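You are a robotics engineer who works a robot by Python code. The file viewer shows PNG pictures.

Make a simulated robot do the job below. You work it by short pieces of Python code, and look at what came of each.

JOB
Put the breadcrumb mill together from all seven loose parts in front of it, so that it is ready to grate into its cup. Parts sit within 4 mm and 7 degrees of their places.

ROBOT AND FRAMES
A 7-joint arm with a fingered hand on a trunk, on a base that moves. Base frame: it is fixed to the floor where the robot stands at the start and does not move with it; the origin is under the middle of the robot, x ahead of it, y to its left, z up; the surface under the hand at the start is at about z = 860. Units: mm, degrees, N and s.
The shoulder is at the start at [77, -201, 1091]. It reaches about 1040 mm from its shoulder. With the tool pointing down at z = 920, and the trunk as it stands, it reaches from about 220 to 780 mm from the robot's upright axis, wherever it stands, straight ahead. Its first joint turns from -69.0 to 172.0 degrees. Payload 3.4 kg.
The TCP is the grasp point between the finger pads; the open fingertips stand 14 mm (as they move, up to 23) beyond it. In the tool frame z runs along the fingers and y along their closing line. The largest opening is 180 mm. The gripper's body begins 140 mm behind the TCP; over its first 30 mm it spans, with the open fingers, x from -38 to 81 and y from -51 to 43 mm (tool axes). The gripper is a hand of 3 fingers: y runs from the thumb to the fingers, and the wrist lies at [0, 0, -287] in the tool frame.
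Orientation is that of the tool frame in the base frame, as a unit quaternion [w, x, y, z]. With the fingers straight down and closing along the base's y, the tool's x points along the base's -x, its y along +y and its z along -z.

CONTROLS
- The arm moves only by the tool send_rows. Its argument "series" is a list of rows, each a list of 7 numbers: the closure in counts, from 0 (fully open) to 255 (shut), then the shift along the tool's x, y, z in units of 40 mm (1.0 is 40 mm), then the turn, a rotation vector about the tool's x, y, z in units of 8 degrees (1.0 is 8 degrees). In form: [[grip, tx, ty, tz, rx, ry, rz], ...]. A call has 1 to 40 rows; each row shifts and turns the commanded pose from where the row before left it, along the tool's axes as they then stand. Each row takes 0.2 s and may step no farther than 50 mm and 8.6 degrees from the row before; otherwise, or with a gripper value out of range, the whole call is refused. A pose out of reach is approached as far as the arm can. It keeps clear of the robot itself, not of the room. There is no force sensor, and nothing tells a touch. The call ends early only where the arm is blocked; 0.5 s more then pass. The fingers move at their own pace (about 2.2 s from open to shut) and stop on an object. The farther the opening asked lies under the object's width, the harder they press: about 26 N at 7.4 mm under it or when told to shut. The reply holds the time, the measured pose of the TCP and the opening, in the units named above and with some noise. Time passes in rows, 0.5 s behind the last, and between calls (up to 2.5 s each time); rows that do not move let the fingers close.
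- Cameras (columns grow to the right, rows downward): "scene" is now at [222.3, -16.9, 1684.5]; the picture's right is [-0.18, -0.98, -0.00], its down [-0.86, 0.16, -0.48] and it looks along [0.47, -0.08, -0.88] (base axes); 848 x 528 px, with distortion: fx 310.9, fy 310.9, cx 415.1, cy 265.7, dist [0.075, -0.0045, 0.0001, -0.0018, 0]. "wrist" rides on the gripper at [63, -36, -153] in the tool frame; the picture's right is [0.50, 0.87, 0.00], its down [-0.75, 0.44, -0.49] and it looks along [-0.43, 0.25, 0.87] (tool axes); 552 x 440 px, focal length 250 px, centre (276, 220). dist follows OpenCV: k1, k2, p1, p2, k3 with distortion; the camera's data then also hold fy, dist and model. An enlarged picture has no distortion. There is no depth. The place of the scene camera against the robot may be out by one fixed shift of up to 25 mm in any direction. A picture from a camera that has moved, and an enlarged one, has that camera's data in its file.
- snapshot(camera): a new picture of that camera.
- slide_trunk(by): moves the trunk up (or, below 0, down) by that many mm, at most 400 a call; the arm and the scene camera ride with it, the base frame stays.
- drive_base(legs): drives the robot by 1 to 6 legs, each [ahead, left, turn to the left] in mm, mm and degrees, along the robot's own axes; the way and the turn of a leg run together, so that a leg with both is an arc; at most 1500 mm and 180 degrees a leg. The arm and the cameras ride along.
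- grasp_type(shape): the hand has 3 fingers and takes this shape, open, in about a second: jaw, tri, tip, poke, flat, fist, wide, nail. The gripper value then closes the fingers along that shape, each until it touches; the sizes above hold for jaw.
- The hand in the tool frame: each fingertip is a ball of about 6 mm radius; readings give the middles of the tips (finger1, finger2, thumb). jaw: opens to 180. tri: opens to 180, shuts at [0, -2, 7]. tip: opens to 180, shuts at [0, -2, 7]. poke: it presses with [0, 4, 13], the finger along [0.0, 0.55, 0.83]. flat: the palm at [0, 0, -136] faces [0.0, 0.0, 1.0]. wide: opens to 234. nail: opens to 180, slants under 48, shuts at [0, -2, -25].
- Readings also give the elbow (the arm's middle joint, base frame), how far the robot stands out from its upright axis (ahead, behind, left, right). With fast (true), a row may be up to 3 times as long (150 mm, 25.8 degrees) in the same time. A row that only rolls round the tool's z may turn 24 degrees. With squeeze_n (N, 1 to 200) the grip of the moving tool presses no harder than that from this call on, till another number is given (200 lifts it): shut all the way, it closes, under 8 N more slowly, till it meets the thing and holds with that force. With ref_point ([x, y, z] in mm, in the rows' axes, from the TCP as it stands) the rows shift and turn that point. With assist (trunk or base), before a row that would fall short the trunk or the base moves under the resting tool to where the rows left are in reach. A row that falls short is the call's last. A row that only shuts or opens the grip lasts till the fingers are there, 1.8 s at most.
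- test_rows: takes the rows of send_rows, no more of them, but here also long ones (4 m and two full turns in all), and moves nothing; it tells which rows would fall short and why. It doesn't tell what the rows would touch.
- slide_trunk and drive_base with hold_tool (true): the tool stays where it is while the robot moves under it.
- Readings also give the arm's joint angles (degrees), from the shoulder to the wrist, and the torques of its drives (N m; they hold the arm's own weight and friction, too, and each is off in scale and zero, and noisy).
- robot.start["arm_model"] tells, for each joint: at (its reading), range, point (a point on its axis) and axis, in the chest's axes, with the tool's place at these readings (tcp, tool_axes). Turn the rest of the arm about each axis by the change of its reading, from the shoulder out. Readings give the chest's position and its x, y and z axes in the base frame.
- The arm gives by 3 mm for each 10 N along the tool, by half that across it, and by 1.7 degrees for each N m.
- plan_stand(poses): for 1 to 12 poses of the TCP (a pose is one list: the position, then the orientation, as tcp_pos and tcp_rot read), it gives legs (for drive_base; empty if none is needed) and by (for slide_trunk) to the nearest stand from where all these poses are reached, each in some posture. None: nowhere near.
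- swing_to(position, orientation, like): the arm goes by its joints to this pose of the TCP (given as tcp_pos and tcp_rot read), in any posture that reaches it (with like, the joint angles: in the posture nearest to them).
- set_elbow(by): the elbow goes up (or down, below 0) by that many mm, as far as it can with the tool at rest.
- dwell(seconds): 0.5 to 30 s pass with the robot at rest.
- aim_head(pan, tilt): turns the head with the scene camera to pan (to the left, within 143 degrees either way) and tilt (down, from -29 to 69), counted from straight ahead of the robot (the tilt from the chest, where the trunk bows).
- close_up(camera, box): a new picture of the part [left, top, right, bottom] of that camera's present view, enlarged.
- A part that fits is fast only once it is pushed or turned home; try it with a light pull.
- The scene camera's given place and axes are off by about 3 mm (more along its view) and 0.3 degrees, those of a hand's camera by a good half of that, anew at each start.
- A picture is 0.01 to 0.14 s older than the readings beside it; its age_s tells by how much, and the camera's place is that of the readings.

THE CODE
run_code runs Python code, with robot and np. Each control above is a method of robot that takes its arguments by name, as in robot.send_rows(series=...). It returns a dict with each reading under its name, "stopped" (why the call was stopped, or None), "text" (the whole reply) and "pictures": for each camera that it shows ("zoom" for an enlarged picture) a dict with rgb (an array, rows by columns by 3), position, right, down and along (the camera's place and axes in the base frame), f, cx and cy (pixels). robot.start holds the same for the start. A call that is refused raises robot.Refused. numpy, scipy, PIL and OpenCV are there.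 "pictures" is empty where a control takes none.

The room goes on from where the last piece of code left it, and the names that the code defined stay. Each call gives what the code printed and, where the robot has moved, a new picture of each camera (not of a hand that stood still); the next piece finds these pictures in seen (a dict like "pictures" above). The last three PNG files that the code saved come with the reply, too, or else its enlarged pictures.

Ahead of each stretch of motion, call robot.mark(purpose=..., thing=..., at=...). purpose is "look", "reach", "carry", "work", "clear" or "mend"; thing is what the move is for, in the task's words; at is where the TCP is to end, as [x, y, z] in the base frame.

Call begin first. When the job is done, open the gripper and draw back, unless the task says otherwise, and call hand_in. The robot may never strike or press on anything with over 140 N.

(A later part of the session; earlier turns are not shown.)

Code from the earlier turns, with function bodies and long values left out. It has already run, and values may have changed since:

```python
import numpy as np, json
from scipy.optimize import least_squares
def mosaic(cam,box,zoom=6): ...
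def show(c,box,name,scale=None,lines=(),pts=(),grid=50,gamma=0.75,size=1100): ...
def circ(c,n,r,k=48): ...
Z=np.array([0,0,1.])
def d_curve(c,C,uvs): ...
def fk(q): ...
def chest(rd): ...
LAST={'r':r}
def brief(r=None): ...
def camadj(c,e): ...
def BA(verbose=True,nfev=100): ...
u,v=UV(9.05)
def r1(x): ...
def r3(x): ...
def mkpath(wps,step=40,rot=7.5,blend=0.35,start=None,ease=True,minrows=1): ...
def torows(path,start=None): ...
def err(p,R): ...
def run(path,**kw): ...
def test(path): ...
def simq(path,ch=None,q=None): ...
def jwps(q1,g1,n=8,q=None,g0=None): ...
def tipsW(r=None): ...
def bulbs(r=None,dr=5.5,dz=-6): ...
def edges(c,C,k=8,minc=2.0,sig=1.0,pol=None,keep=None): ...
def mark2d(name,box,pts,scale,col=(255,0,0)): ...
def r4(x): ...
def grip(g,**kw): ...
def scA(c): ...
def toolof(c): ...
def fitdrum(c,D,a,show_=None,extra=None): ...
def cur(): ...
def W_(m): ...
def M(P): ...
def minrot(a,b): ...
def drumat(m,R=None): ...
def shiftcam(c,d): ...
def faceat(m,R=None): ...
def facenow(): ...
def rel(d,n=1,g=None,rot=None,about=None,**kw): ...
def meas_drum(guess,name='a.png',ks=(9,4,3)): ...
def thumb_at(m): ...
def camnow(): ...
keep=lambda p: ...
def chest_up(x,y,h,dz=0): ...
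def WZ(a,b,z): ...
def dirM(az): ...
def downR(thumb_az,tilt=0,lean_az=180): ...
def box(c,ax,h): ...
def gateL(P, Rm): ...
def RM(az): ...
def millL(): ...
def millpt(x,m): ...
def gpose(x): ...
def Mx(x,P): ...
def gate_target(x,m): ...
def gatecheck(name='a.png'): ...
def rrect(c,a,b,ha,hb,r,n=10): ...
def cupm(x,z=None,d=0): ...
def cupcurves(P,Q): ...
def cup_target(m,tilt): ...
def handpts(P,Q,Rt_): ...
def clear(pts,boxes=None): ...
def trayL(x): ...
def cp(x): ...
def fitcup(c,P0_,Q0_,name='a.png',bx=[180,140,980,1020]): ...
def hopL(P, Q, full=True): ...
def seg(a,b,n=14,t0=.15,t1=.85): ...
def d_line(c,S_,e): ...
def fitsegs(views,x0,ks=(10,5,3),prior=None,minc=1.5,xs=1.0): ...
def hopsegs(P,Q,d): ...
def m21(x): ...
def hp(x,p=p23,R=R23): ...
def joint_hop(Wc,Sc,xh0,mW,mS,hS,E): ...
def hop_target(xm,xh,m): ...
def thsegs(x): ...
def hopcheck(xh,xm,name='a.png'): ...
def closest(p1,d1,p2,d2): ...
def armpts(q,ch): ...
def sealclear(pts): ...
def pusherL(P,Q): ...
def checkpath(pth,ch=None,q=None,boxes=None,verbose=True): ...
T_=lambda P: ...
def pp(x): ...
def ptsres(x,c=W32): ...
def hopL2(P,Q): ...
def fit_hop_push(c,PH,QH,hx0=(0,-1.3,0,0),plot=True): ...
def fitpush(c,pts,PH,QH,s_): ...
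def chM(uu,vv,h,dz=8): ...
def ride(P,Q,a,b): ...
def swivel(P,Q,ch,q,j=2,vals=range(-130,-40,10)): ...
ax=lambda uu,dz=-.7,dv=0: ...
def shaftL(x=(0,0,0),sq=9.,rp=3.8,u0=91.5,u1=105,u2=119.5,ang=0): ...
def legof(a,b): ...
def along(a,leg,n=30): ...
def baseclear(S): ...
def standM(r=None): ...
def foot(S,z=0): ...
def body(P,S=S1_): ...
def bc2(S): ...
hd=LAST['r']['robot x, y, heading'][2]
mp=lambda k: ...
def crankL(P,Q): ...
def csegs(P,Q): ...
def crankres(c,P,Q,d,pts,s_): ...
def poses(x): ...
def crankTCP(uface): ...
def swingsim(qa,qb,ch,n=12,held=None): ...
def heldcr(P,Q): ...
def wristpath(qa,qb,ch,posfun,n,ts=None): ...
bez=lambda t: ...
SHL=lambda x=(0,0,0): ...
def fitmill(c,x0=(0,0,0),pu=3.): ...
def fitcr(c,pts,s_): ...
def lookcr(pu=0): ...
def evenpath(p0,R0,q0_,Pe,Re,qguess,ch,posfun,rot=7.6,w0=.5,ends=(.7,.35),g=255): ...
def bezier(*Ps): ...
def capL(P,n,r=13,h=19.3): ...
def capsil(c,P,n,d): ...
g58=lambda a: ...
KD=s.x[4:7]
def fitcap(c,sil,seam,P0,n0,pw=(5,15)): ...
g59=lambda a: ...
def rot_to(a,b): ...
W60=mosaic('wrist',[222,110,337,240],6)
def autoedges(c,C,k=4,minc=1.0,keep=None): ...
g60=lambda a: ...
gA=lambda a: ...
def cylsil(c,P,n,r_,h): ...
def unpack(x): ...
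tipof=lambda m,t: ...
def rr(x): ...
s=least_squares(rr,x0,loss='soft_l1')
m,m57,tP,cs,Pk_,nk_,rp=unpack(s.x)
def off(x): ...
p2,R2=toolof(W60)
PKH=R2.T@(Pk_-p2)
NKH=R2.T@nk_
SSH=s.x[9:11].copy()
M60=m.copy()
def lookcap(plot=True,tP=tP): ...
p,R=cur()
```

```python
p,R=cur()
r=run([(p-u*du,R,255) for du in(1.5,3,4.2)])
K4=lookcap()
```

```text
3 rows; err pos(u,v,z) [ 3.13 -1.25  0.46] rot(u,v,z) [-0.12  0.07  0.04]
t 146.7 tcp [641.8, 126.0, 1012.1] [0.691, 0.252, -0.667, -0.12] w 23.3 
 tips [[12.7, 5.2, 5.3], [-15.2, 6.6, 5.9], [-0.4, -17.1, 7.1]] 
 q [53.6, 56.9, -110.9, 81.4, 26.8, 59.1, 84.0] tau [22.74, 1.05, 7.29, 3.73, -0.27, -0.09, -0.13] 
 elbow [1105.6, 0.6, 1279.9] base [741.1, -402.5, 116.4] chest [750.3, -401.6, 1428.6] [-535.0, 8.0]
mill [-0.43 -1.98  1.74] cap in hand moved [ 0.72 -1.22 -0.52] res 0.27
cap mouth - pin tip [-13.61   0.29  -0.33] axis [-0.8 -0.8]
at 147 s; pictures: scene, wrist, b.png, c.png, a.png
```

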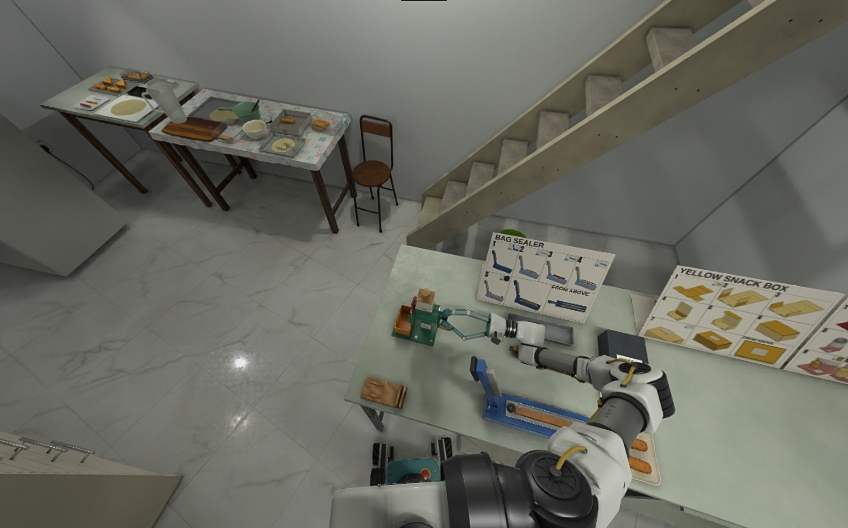

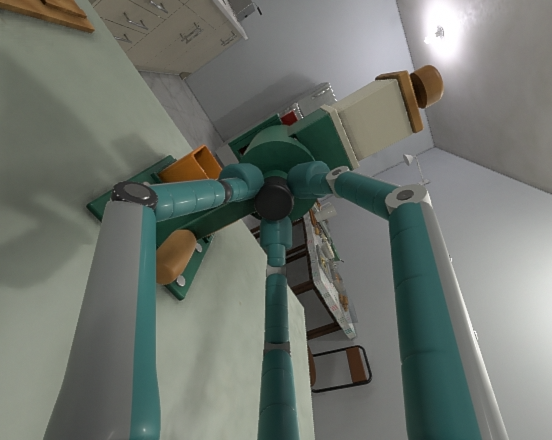

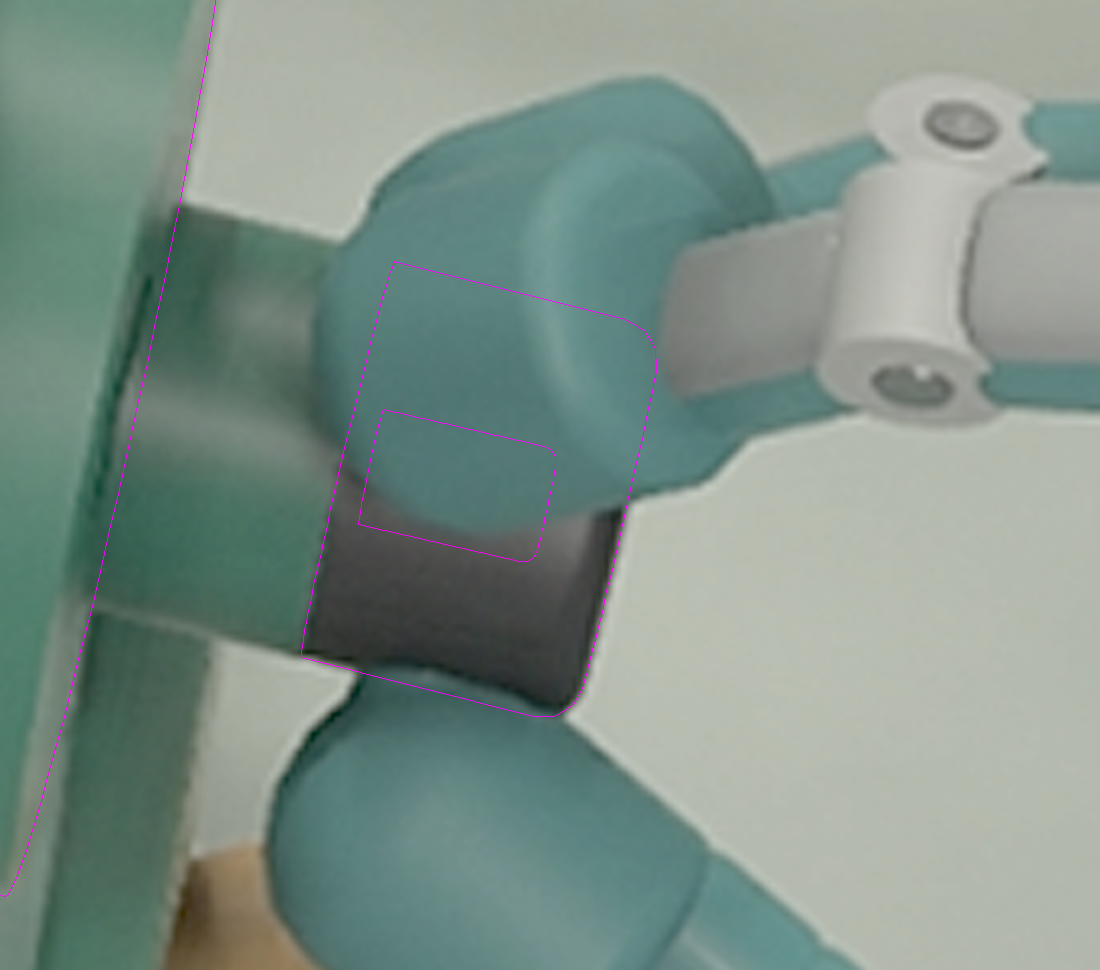

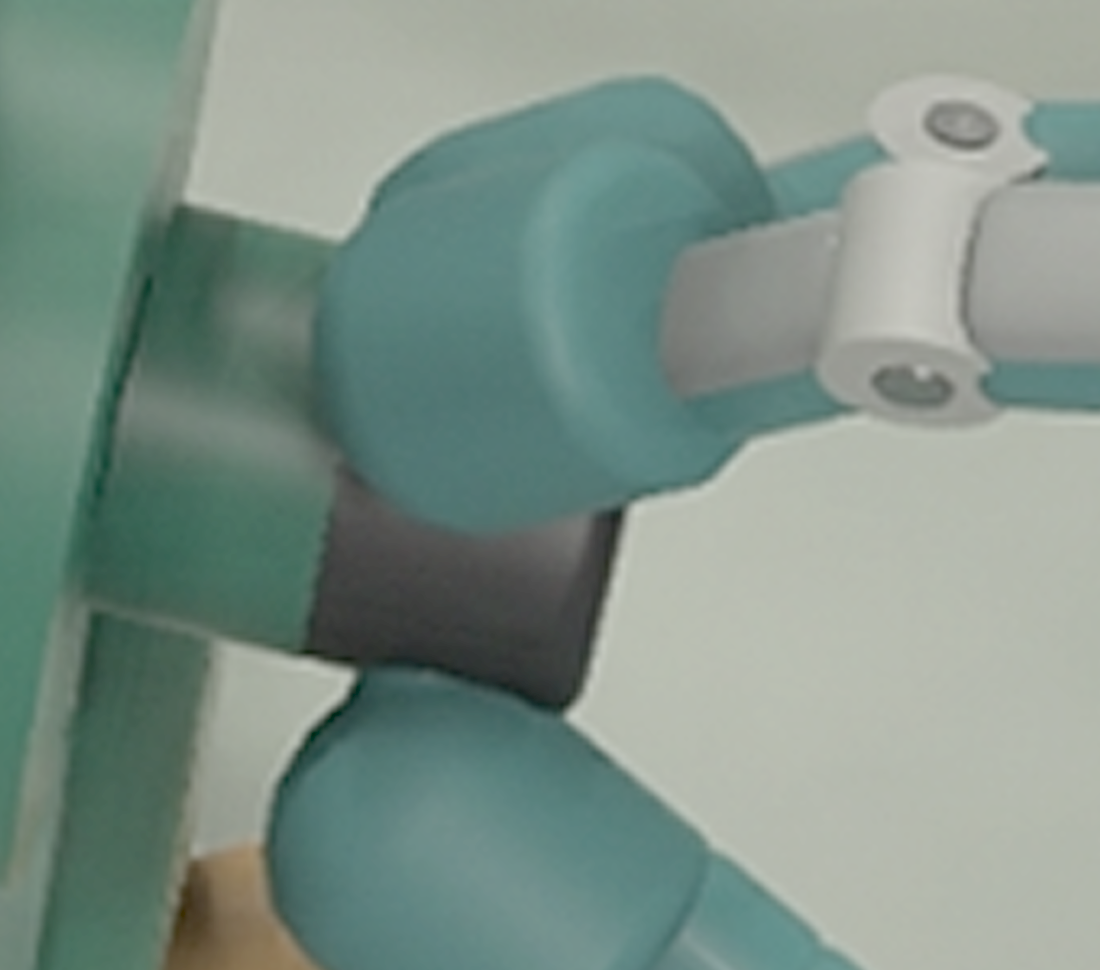

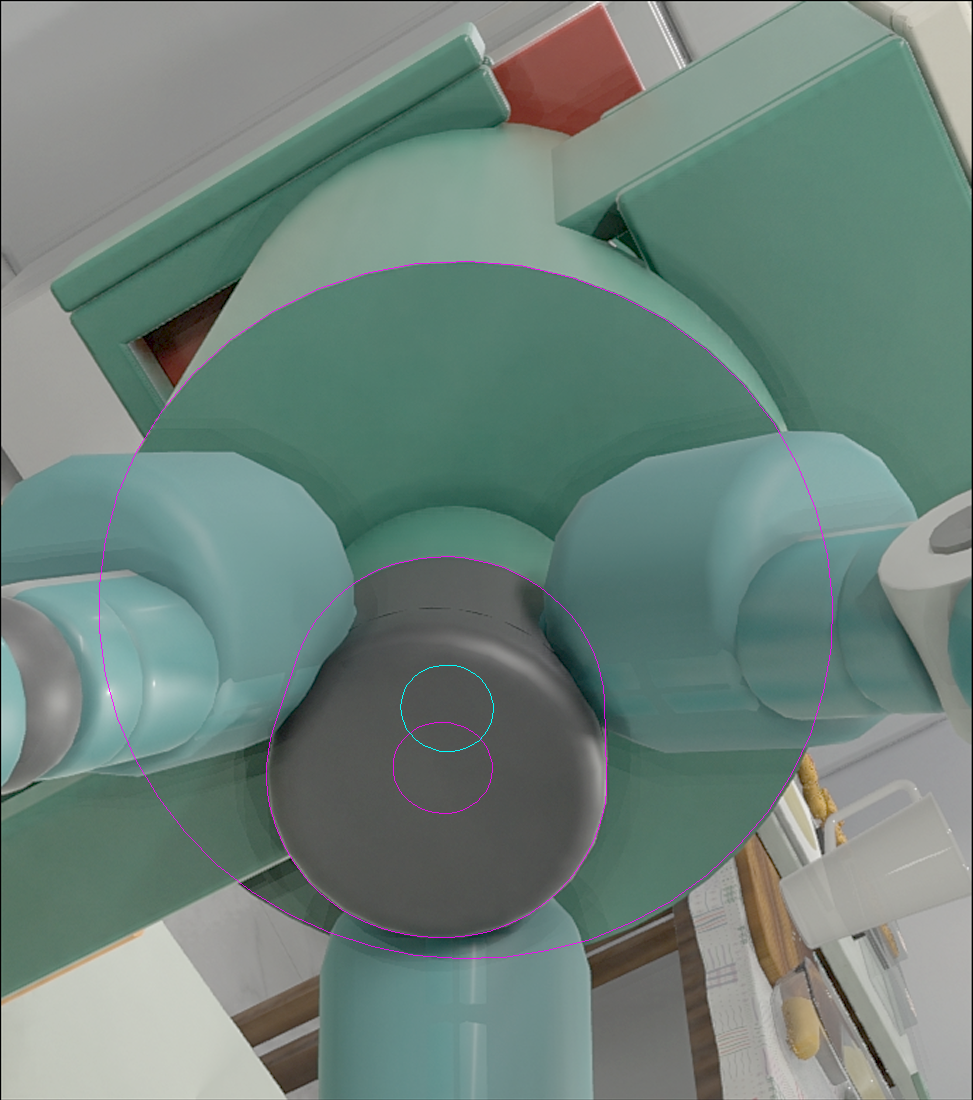

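```python
def force(tau0,r=None):
    r=r or LAST['r'];q=np.array(r['joint angles']);ch=chest(r)
    J=np.array([ch[1]@(fk(q+np.eye(7)[i]*.01)[0]-fk(q)[0])/np.radians(.01)/1000 for i in range(7)])
    F=np.linalg.lstsq(J,np.array(r['joint torques'])-tau0,rcond=None)[0];return (RM(0).T@F).round(1)
tau0=np.array([22.5,6.0,7.05,2.0,0,.62,-.04]);print('push',force(tau0))
p,R=cur()
r=run([(p+u*du,R,255) for du in(2.5,5,7,8.5)])
print('pull',force(tau0))
K5=lookcap()
```

```text
push [-8.7  0.8 -2.4]
4 rows; err pos(u,v,z) [-6.42  0.42 -0.42] rot(u,v,z) [-0.03  0.    0.01]
t 147.6 tcp [642.0, 125.7, 1010.1] [0.691, 0.252, -0.667, -0.12] w 23.7 
 tips [[12.7, 5.2, 5.3], [-14.6, 7.9, 5.6], [0.3, -16.8, 6.1]] 
 q [53.5, 57.2, -110.8, 81.3, 26.6, 59.5, 84.1] tau [20.2, 4.64, 5.59, 1.43, -0.28, 0.55, 0.03] 
 elbow [1106.8, -1.9, 1278.8] base [740.7, -402.5, 116.5] chest [749.3, -400.6, 1428.0] [-535.0, 8.0]
pull [-1.6 -0.8 -3.6]
mill [ 0.11 -1.5   1.06] cap in hand moved [-0.24 -0.29 -0.73] res 0.28
cap mouth - pin tip [-13.02   0.24  -0.07] axis [ 2.  -1.4]
at 148 s; pictures: scene, wrist, b.png, c.png, a.png
```

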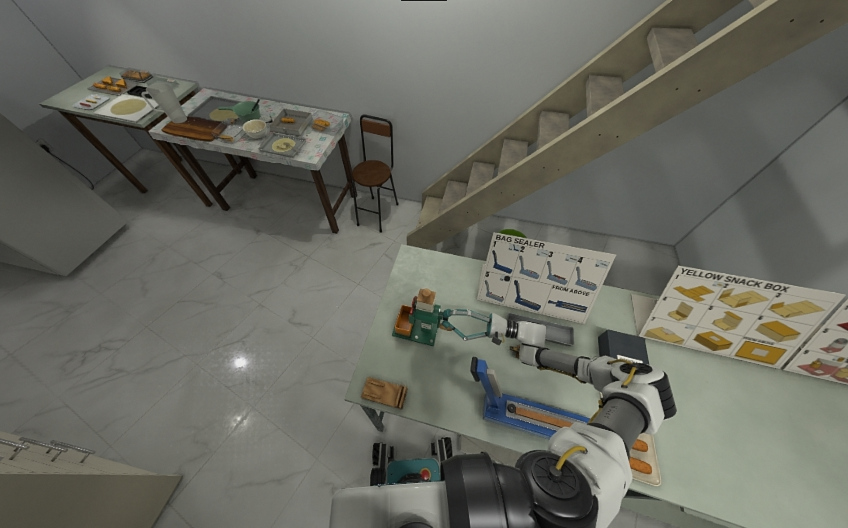

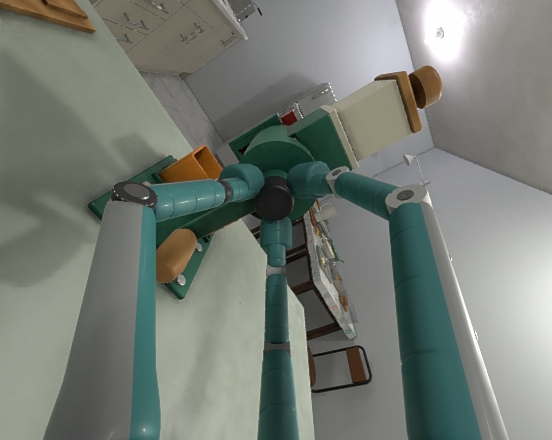

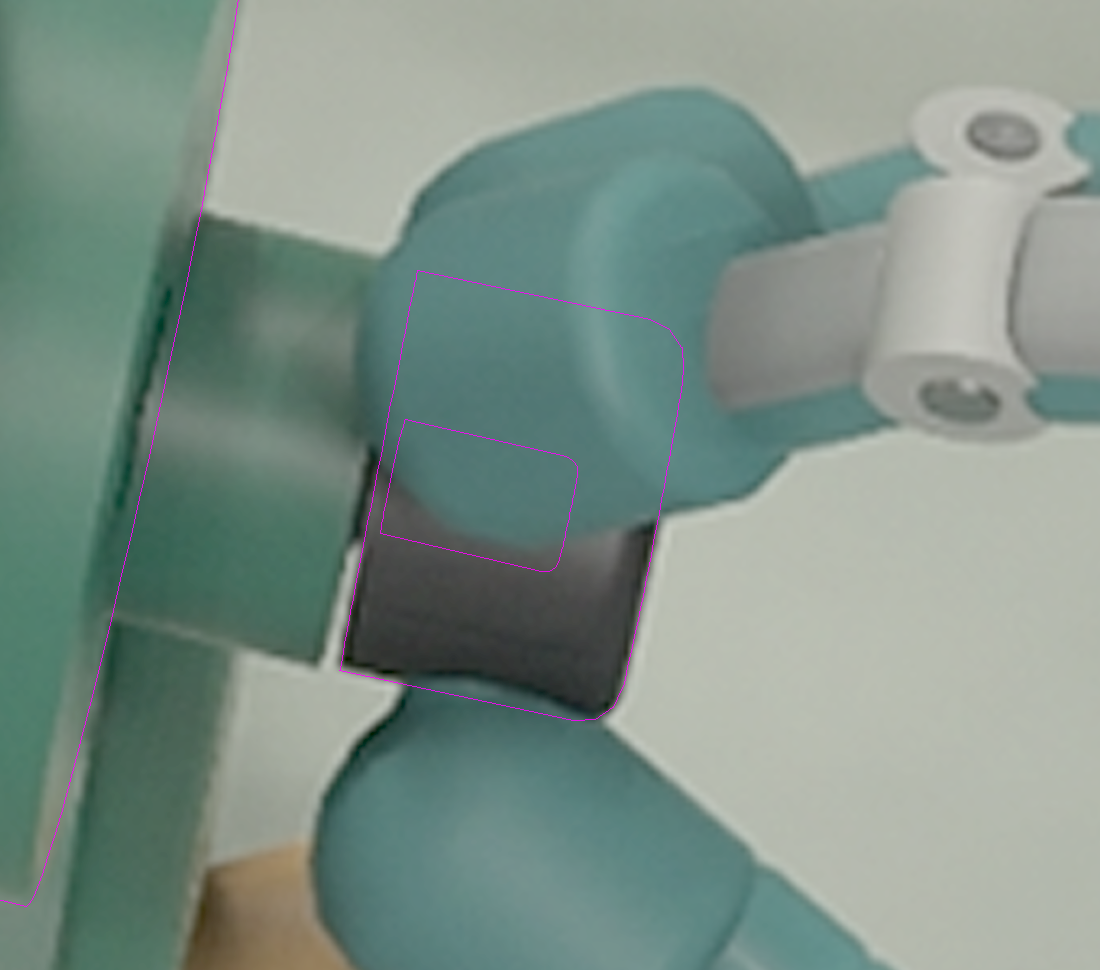

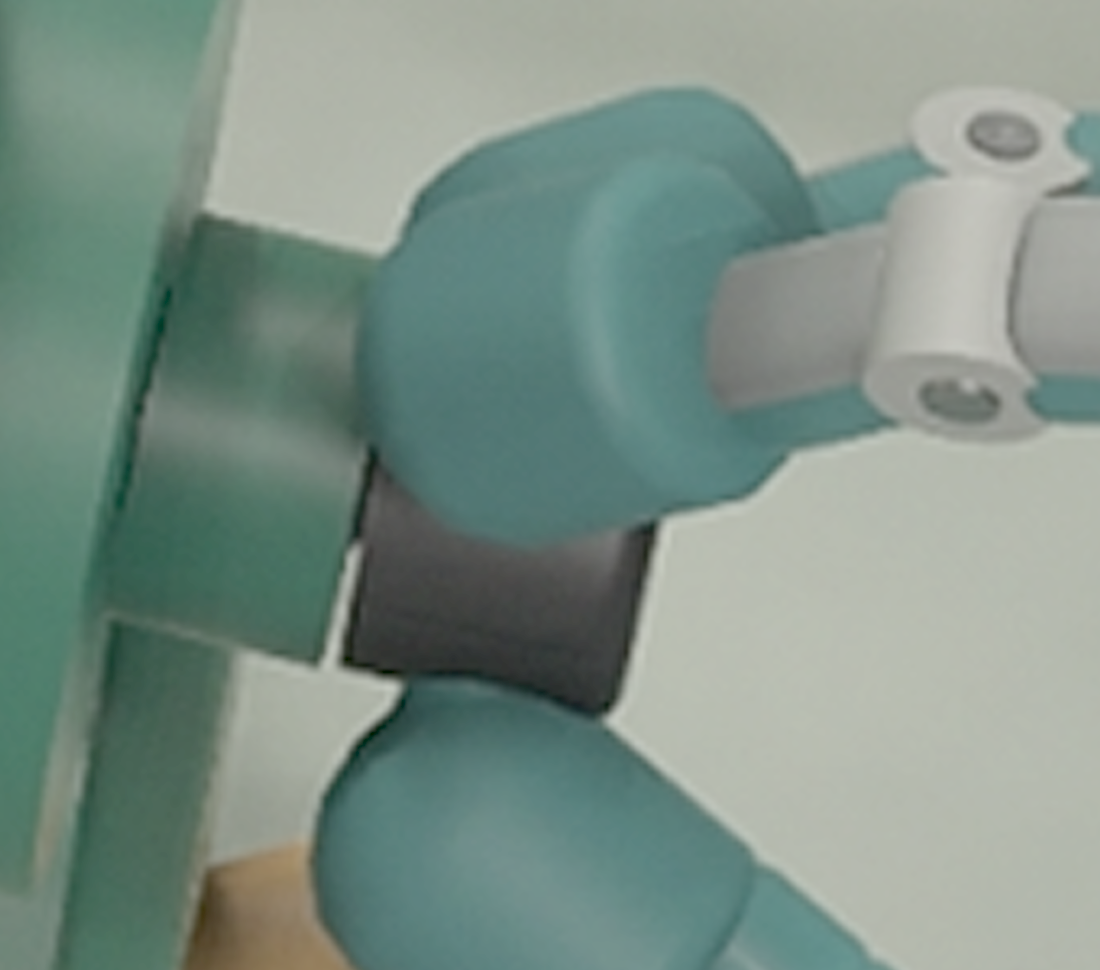

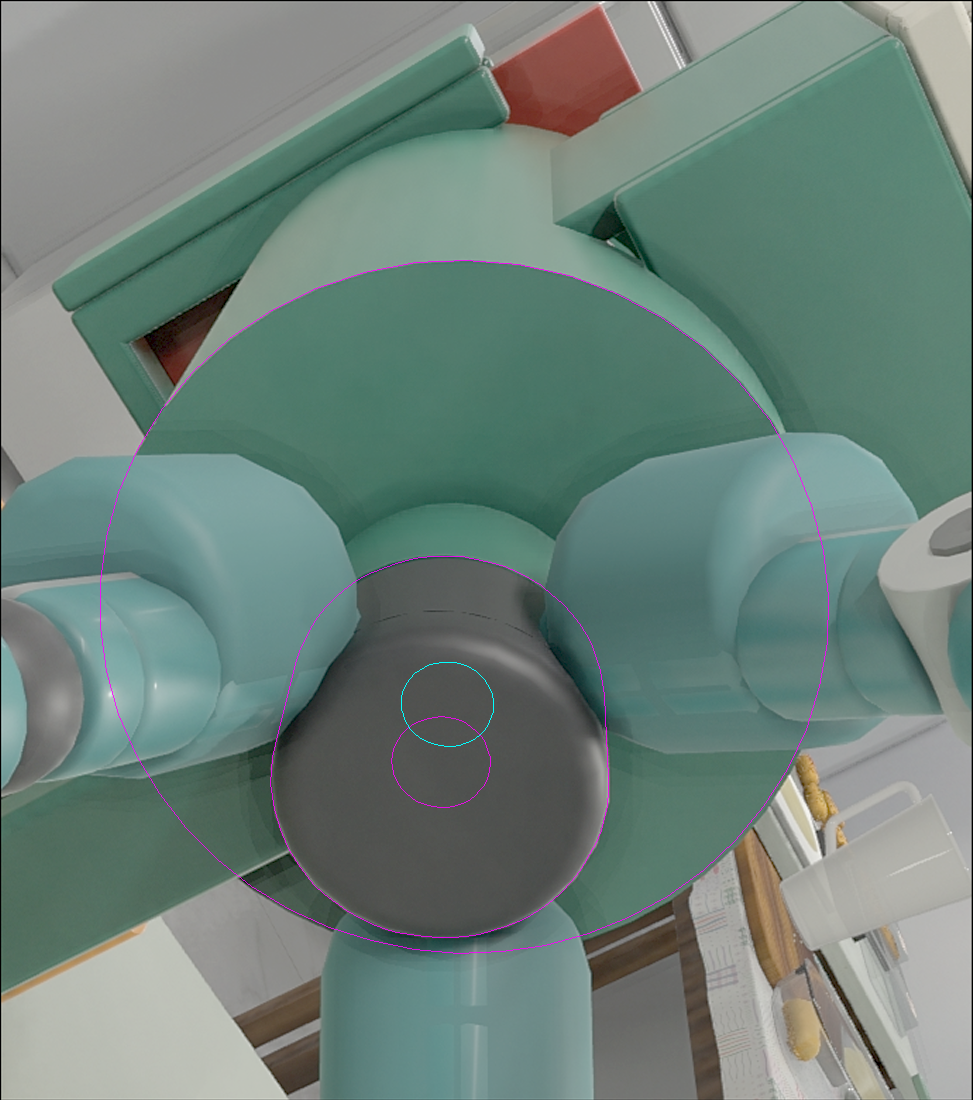

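```python
p,R=cur()
r=run([(p+u*du,R,255) for du in(1.5,3)])
print('pull',force(tau0))
K6=lookcap()
```

```text
2 rows; err pos(u,v,z) [0.22 0.49 0.99] rot(u,v,z) [ 0.01 -0.01  0.01]
t 148.5 tcp [645.6, 126.5, 1012.1] [0.691, 0.253, -0.667, -0.12] w 23.7 
 tips [[11.5, 5.9, 5.8], [-14.6, 7.9, 5.6], [-0.7, -16.3, 7.0]] 
 q [53.4, 57.5, -110.9, 81.0, 26.4, 60.1, 84.3] tau [22.68, 7.29, 6.72, 0.7, 0.17, 0.66, -0.18] 
 elbow [1103.8, -1.4, 1280.7] base [740.9, -402.5, 116.4] chest [747.3, -401.1, 1429.3] [-535.0, 8.0]
pull [ 1.9  1.  -0.4]
mill [-0.82 -1.09  1.84] cap in hand moved [-0.81 -0.08 -1.01] res 0.33
cap mouth - pin tip [-9.42  0.24 -0.24] axis [ 2.9 -1.1]
at 149 s; pictures: scene, wrist, b.png, c.png, a.png
```

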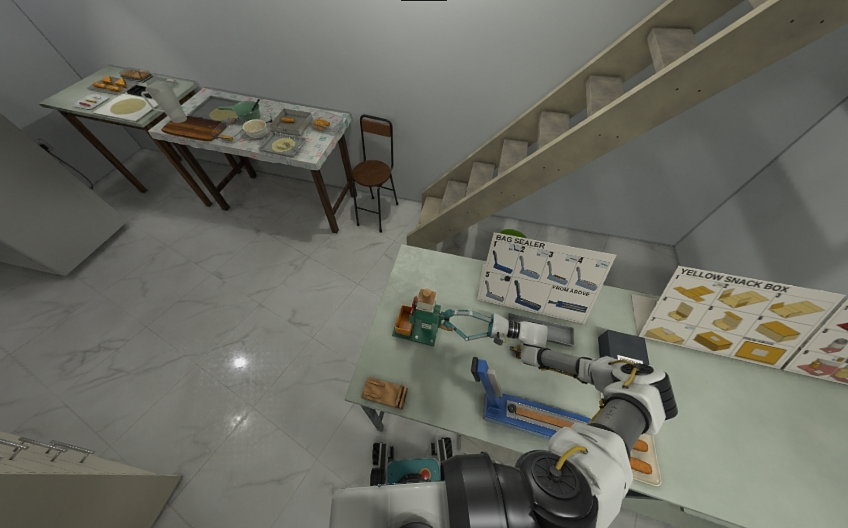

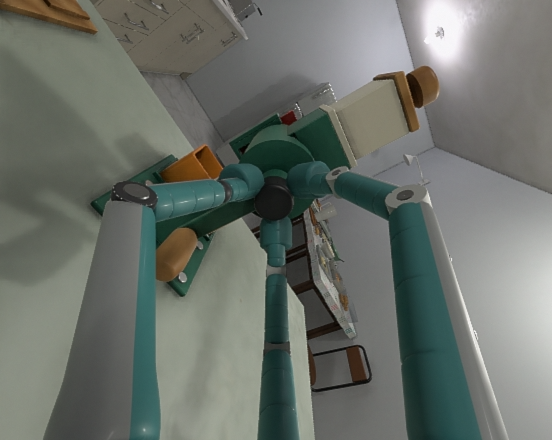

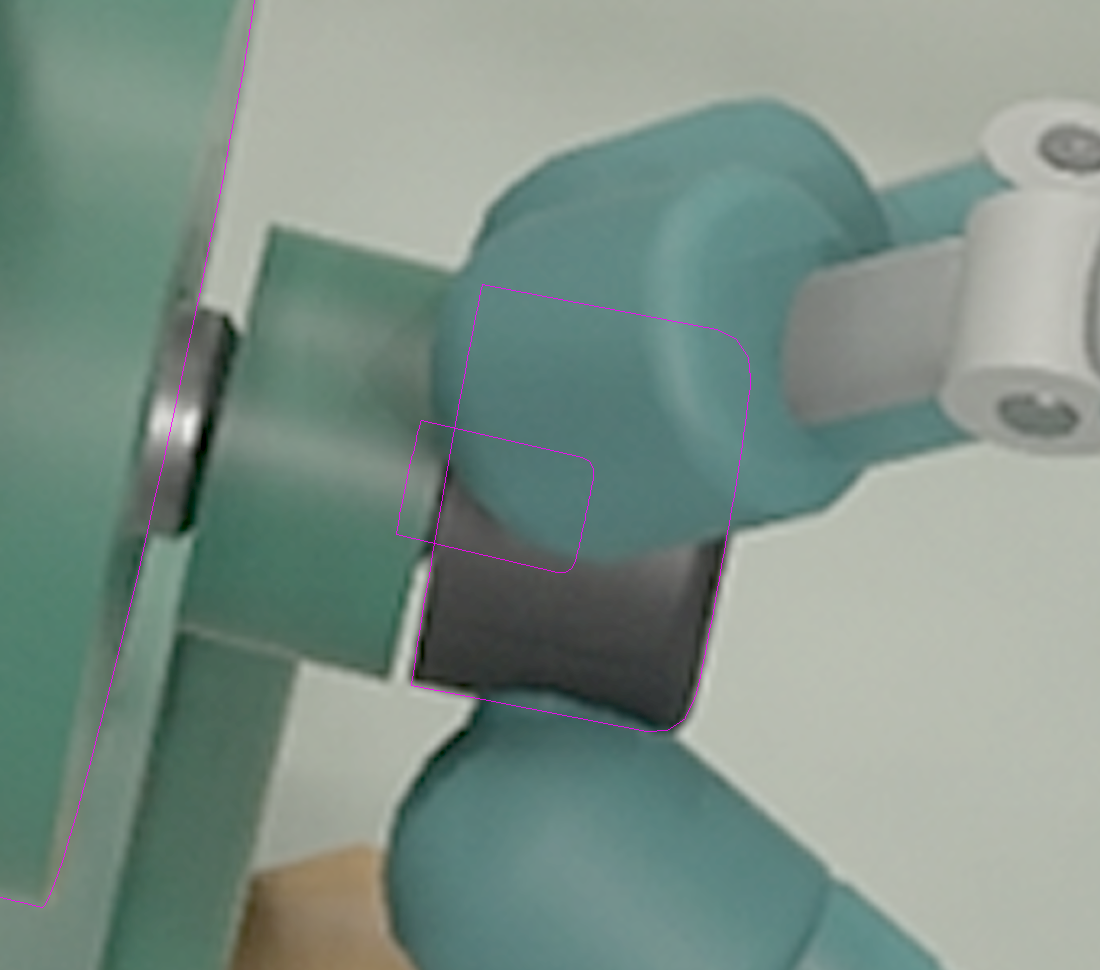

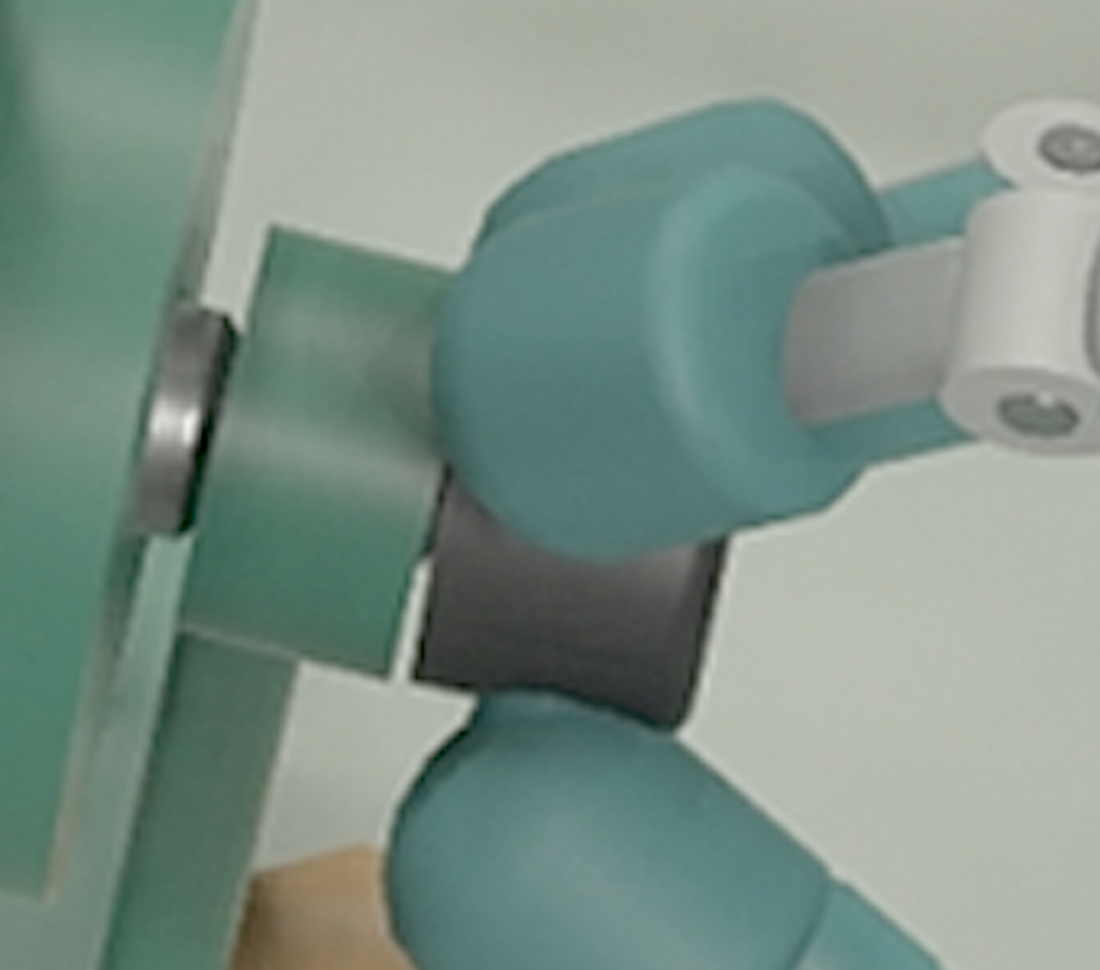

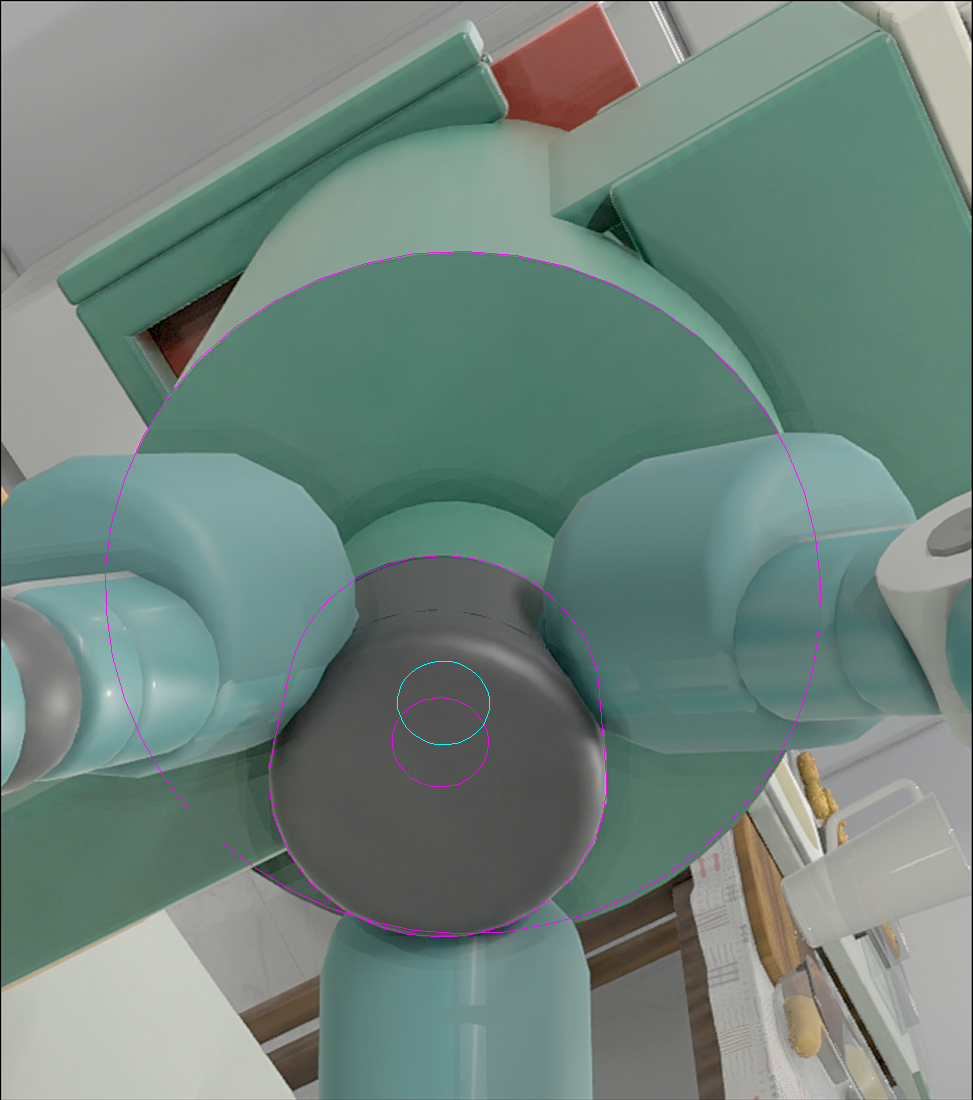

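```python
p,R=cur()
r=run([(p+u*du,R,255) for du in(1.5,3)])
print('pull',force(tau0))
K7=lookcap()
```

```text
2 rows; err pos(u,v,z) [-2.68 -0.3  -0.02] rot(u,v,z) [ 0.05  0.05 -0.01]
t 149.1 tcp [645.9, 126.4, 1012.1] [0.691, 0.252, -0.667, -0.12] w 23.8 
 tips [[12.8, 6.5, 7.4], [-16.0, 7.6, 6.1], [-0.7, -16.3, 7.0]] 
 q [53.3, 57.6, -110.8, 81.0, 26.4, 60.2, 84.2] tau [20.4, 7.72, 5.56, -0.13, -0.04, 0.86, -0.15] 
 elbow [1111.2, -1.7, 1282.6] base [740.9, -402.5, 116.4] chest [747.0, -401.9, 1428.3] [-535.0, 8.0]
pull [ 3.4 -0.3 -2.5]
mill [-0.6  -1.25  1.82] cap in hand moved [-0.26 -0.6  -0.62] res 0.31
cap mouth - pin tip [-8.79  0.31 -0.14] axis [ 0.6 -0.2]
at 149 s; pictures: scene, wrist, b.png, c.png, a.png
```

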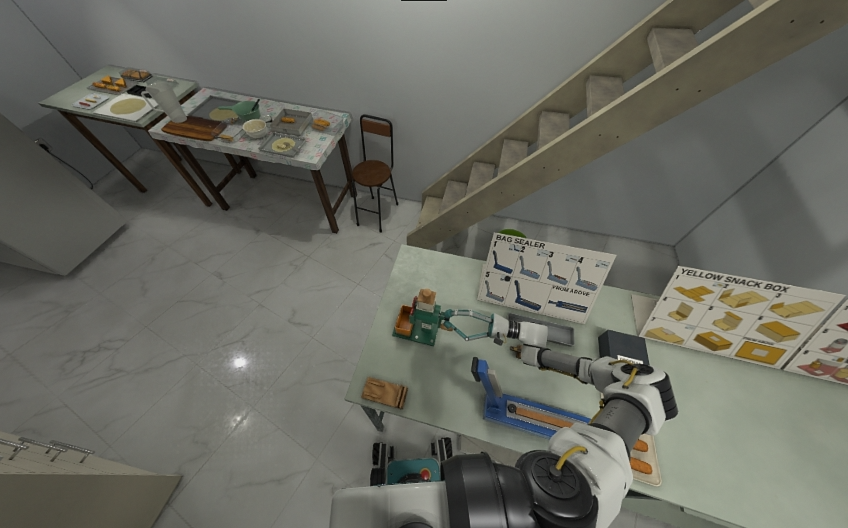

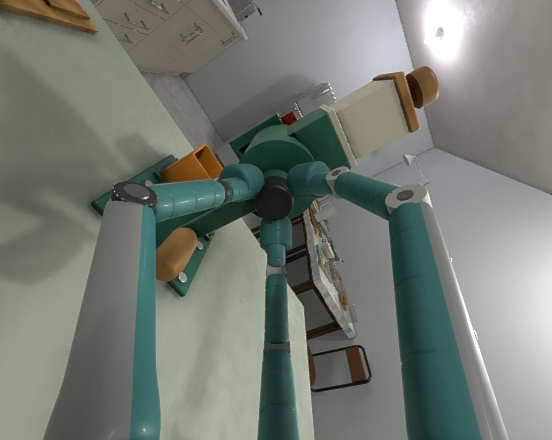

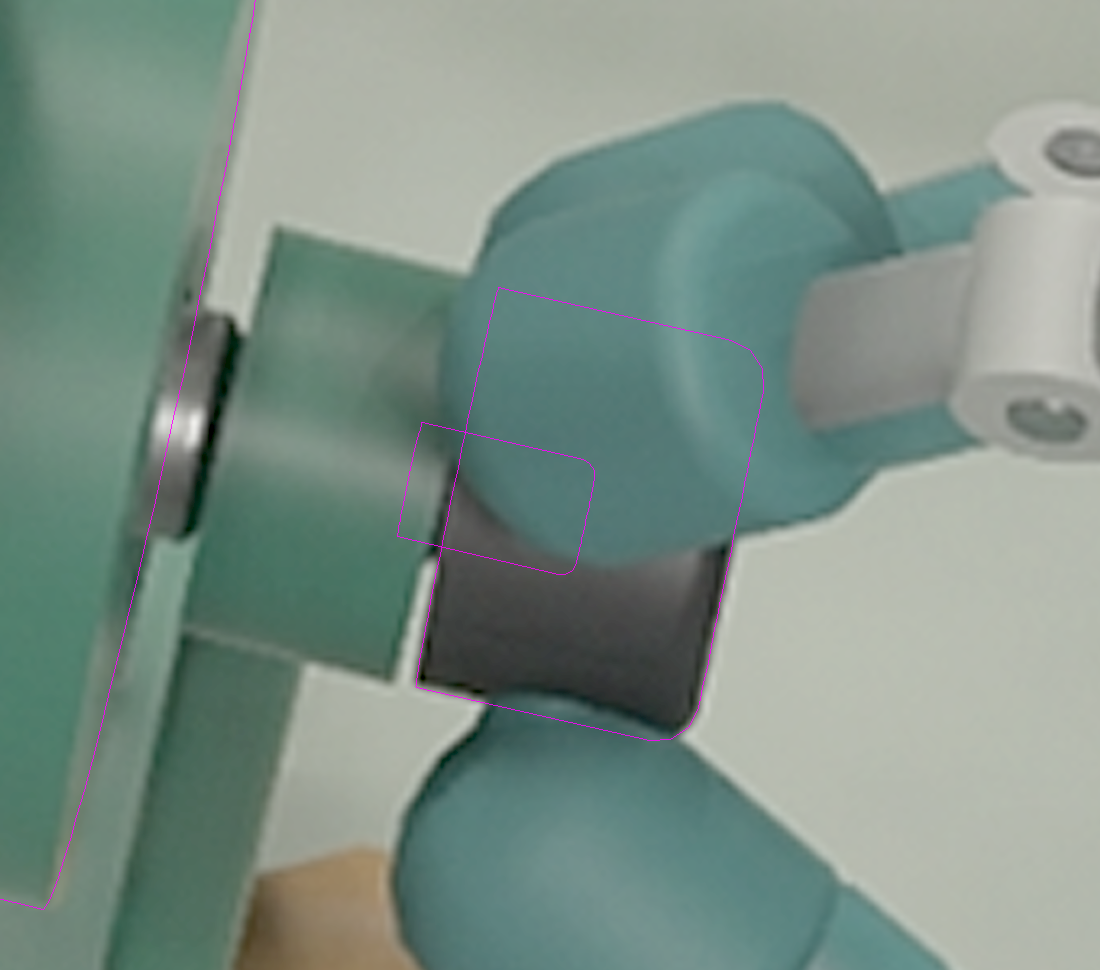

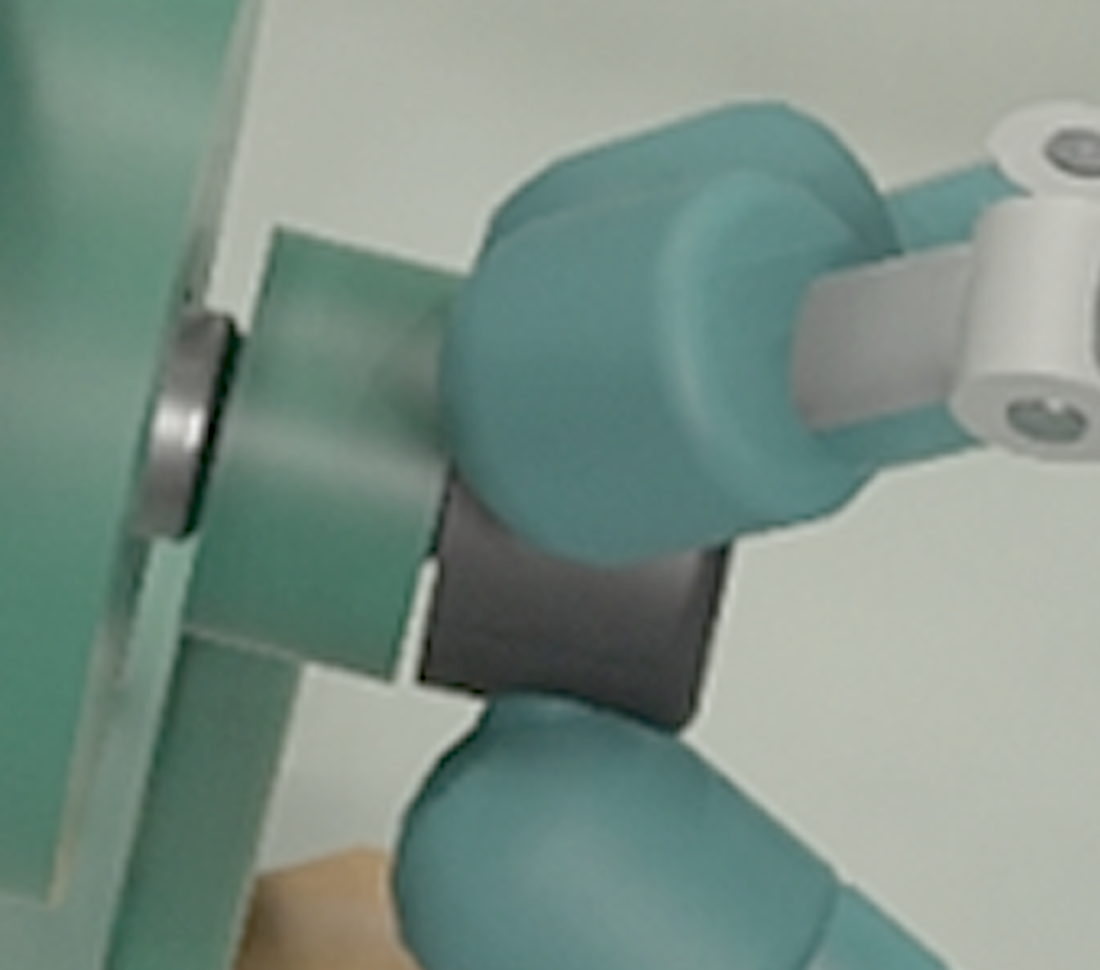

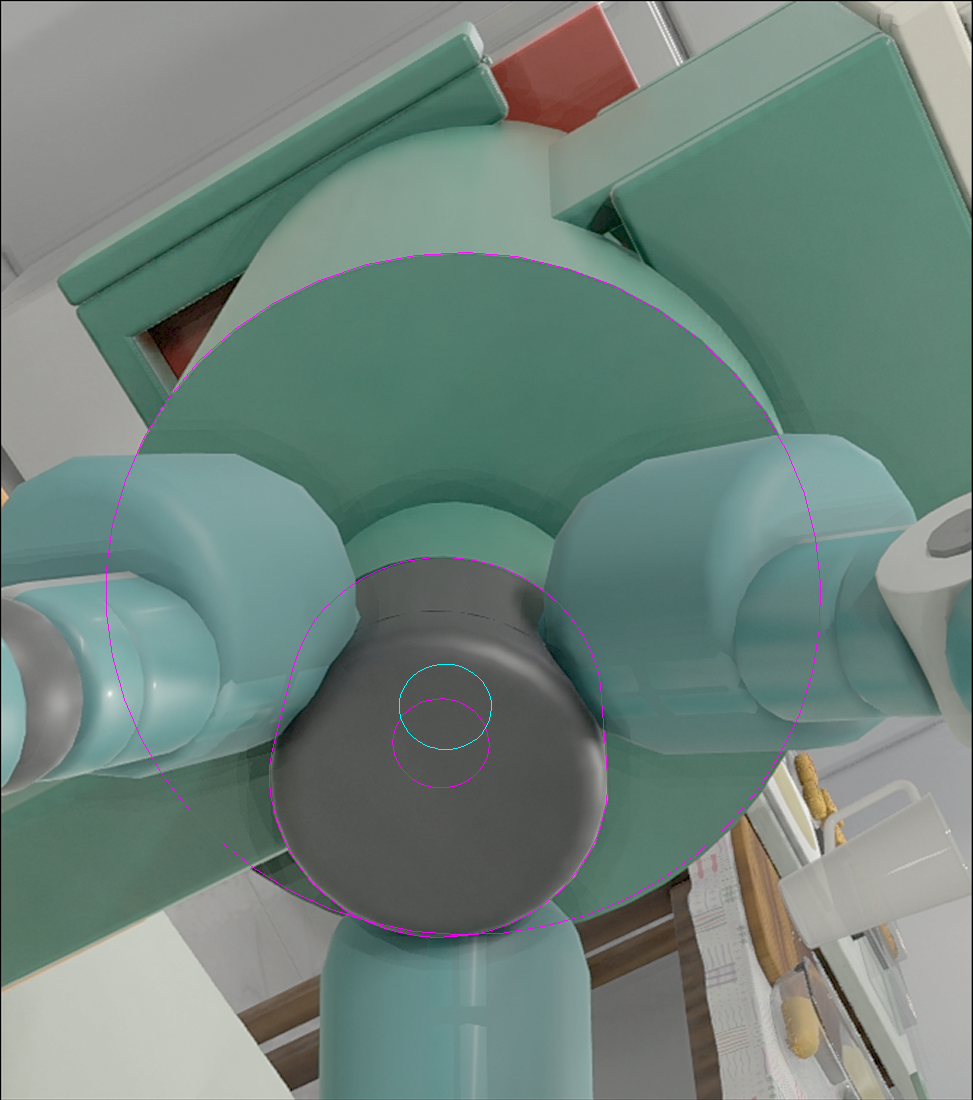

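```python
p,R=cur();qn=np.array(LAST['r']['joint angles']);chN=chest(LAST['r'])
p0=p-u*3.0
Pend=p0+u*105+Z*55
ret=mkpath([(p0+u*55,R,180),(Pend,R,150)],step=32,blend=.45,start=(p0,R))
pth=[(p0,R,255),(p0,R,185)]+[(a,b,185-35*(i+1)/len(ret)) for i,(a,b,_) in enumerate(ret)]
checkpath(pth[2:],chN,qn)
robot.mark(purpose='clear',thing='cap',at=[float(a) for a in Pend])
r=run(pth)
S61=mosaic('scene',[385,280,470,355],6);S61['head']=hd
show(S61,[0,0,S61['rgb'].shape[1],S61['rgb'].shape[0]],'a.png',grid=0,gamma=.7)
W61=mosaic('wrist',[130,60,400,280],5)
show(W61,[0,0,W61['rgb'].shape[1],W61['rgb'].shape[0]],'b.png',grid=0,gamma=.65)
```

```text
[ 137.   -1. 1013.] [  53.   58. -111.   80.   26.   62.   85.] 0.0 (24.3, 'pin') 48.3 (112, 79) (126, 18)
[ 165.   -1. 1015.] [  53.   60. -112.   78.   25.   65.   85.] 0.0 (45.3, 'pin') 49.3 (117, 79) (142, 18)
[ 189.   -1. 1028.] [  54.   63. -112.   79.   24.   67.   87.] 0.0 (73.4, 'pin') 61.1 (127, 79) (161, 18)
[ 209.   -1. 1048.] [  56.   66. -112.   81.   23.   68.   89.] 0.0 (94.9, 'strip') 79.0 (139, 79) (180, 18)
[ 221.   -1. 1062.] [  57.   68. -112.   82.   22.   68.   90.] 0.0 (108.4, 'strip') 91.0 (148, 79) (192, 18)
[ 227.   -1. 1068.] [  57.   69. -112.   82.   21.   69.   90.] 0.0 (114.6, 'strip') 96.5 (152, 79) (198, 18)
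8 rows; err pos(u,v,z) [ 4.02 -0.   -0.91] rot(u,v,z) [-0.04 -0.06 -0.11]
t 152.0 tcp [750.8, 141.5, 1066.1] [0.69, 0.253, -0.667, -0.119] w 74.9 
 tips [[38.0, 21.7, 6.4], [-37.3, 21.7, 7.4], [-0.3, -44.4, 7.4]] 
 q [57.7, 69.8, -113.0, 83.4, 20.9, 68.4, 90.0] tau [17.76, 6.52, 6.59, -0.14, 0.19, 0.57, -0.13] 
 elbow [1169.2, -25.1, 1332.6] base [740.9, -402.5, 116.4] chest [748.4, -401.2, 1427.2] [-535.0, 8.0]
at 152 s; pictures: scene, wrist, a.png, b.png
```

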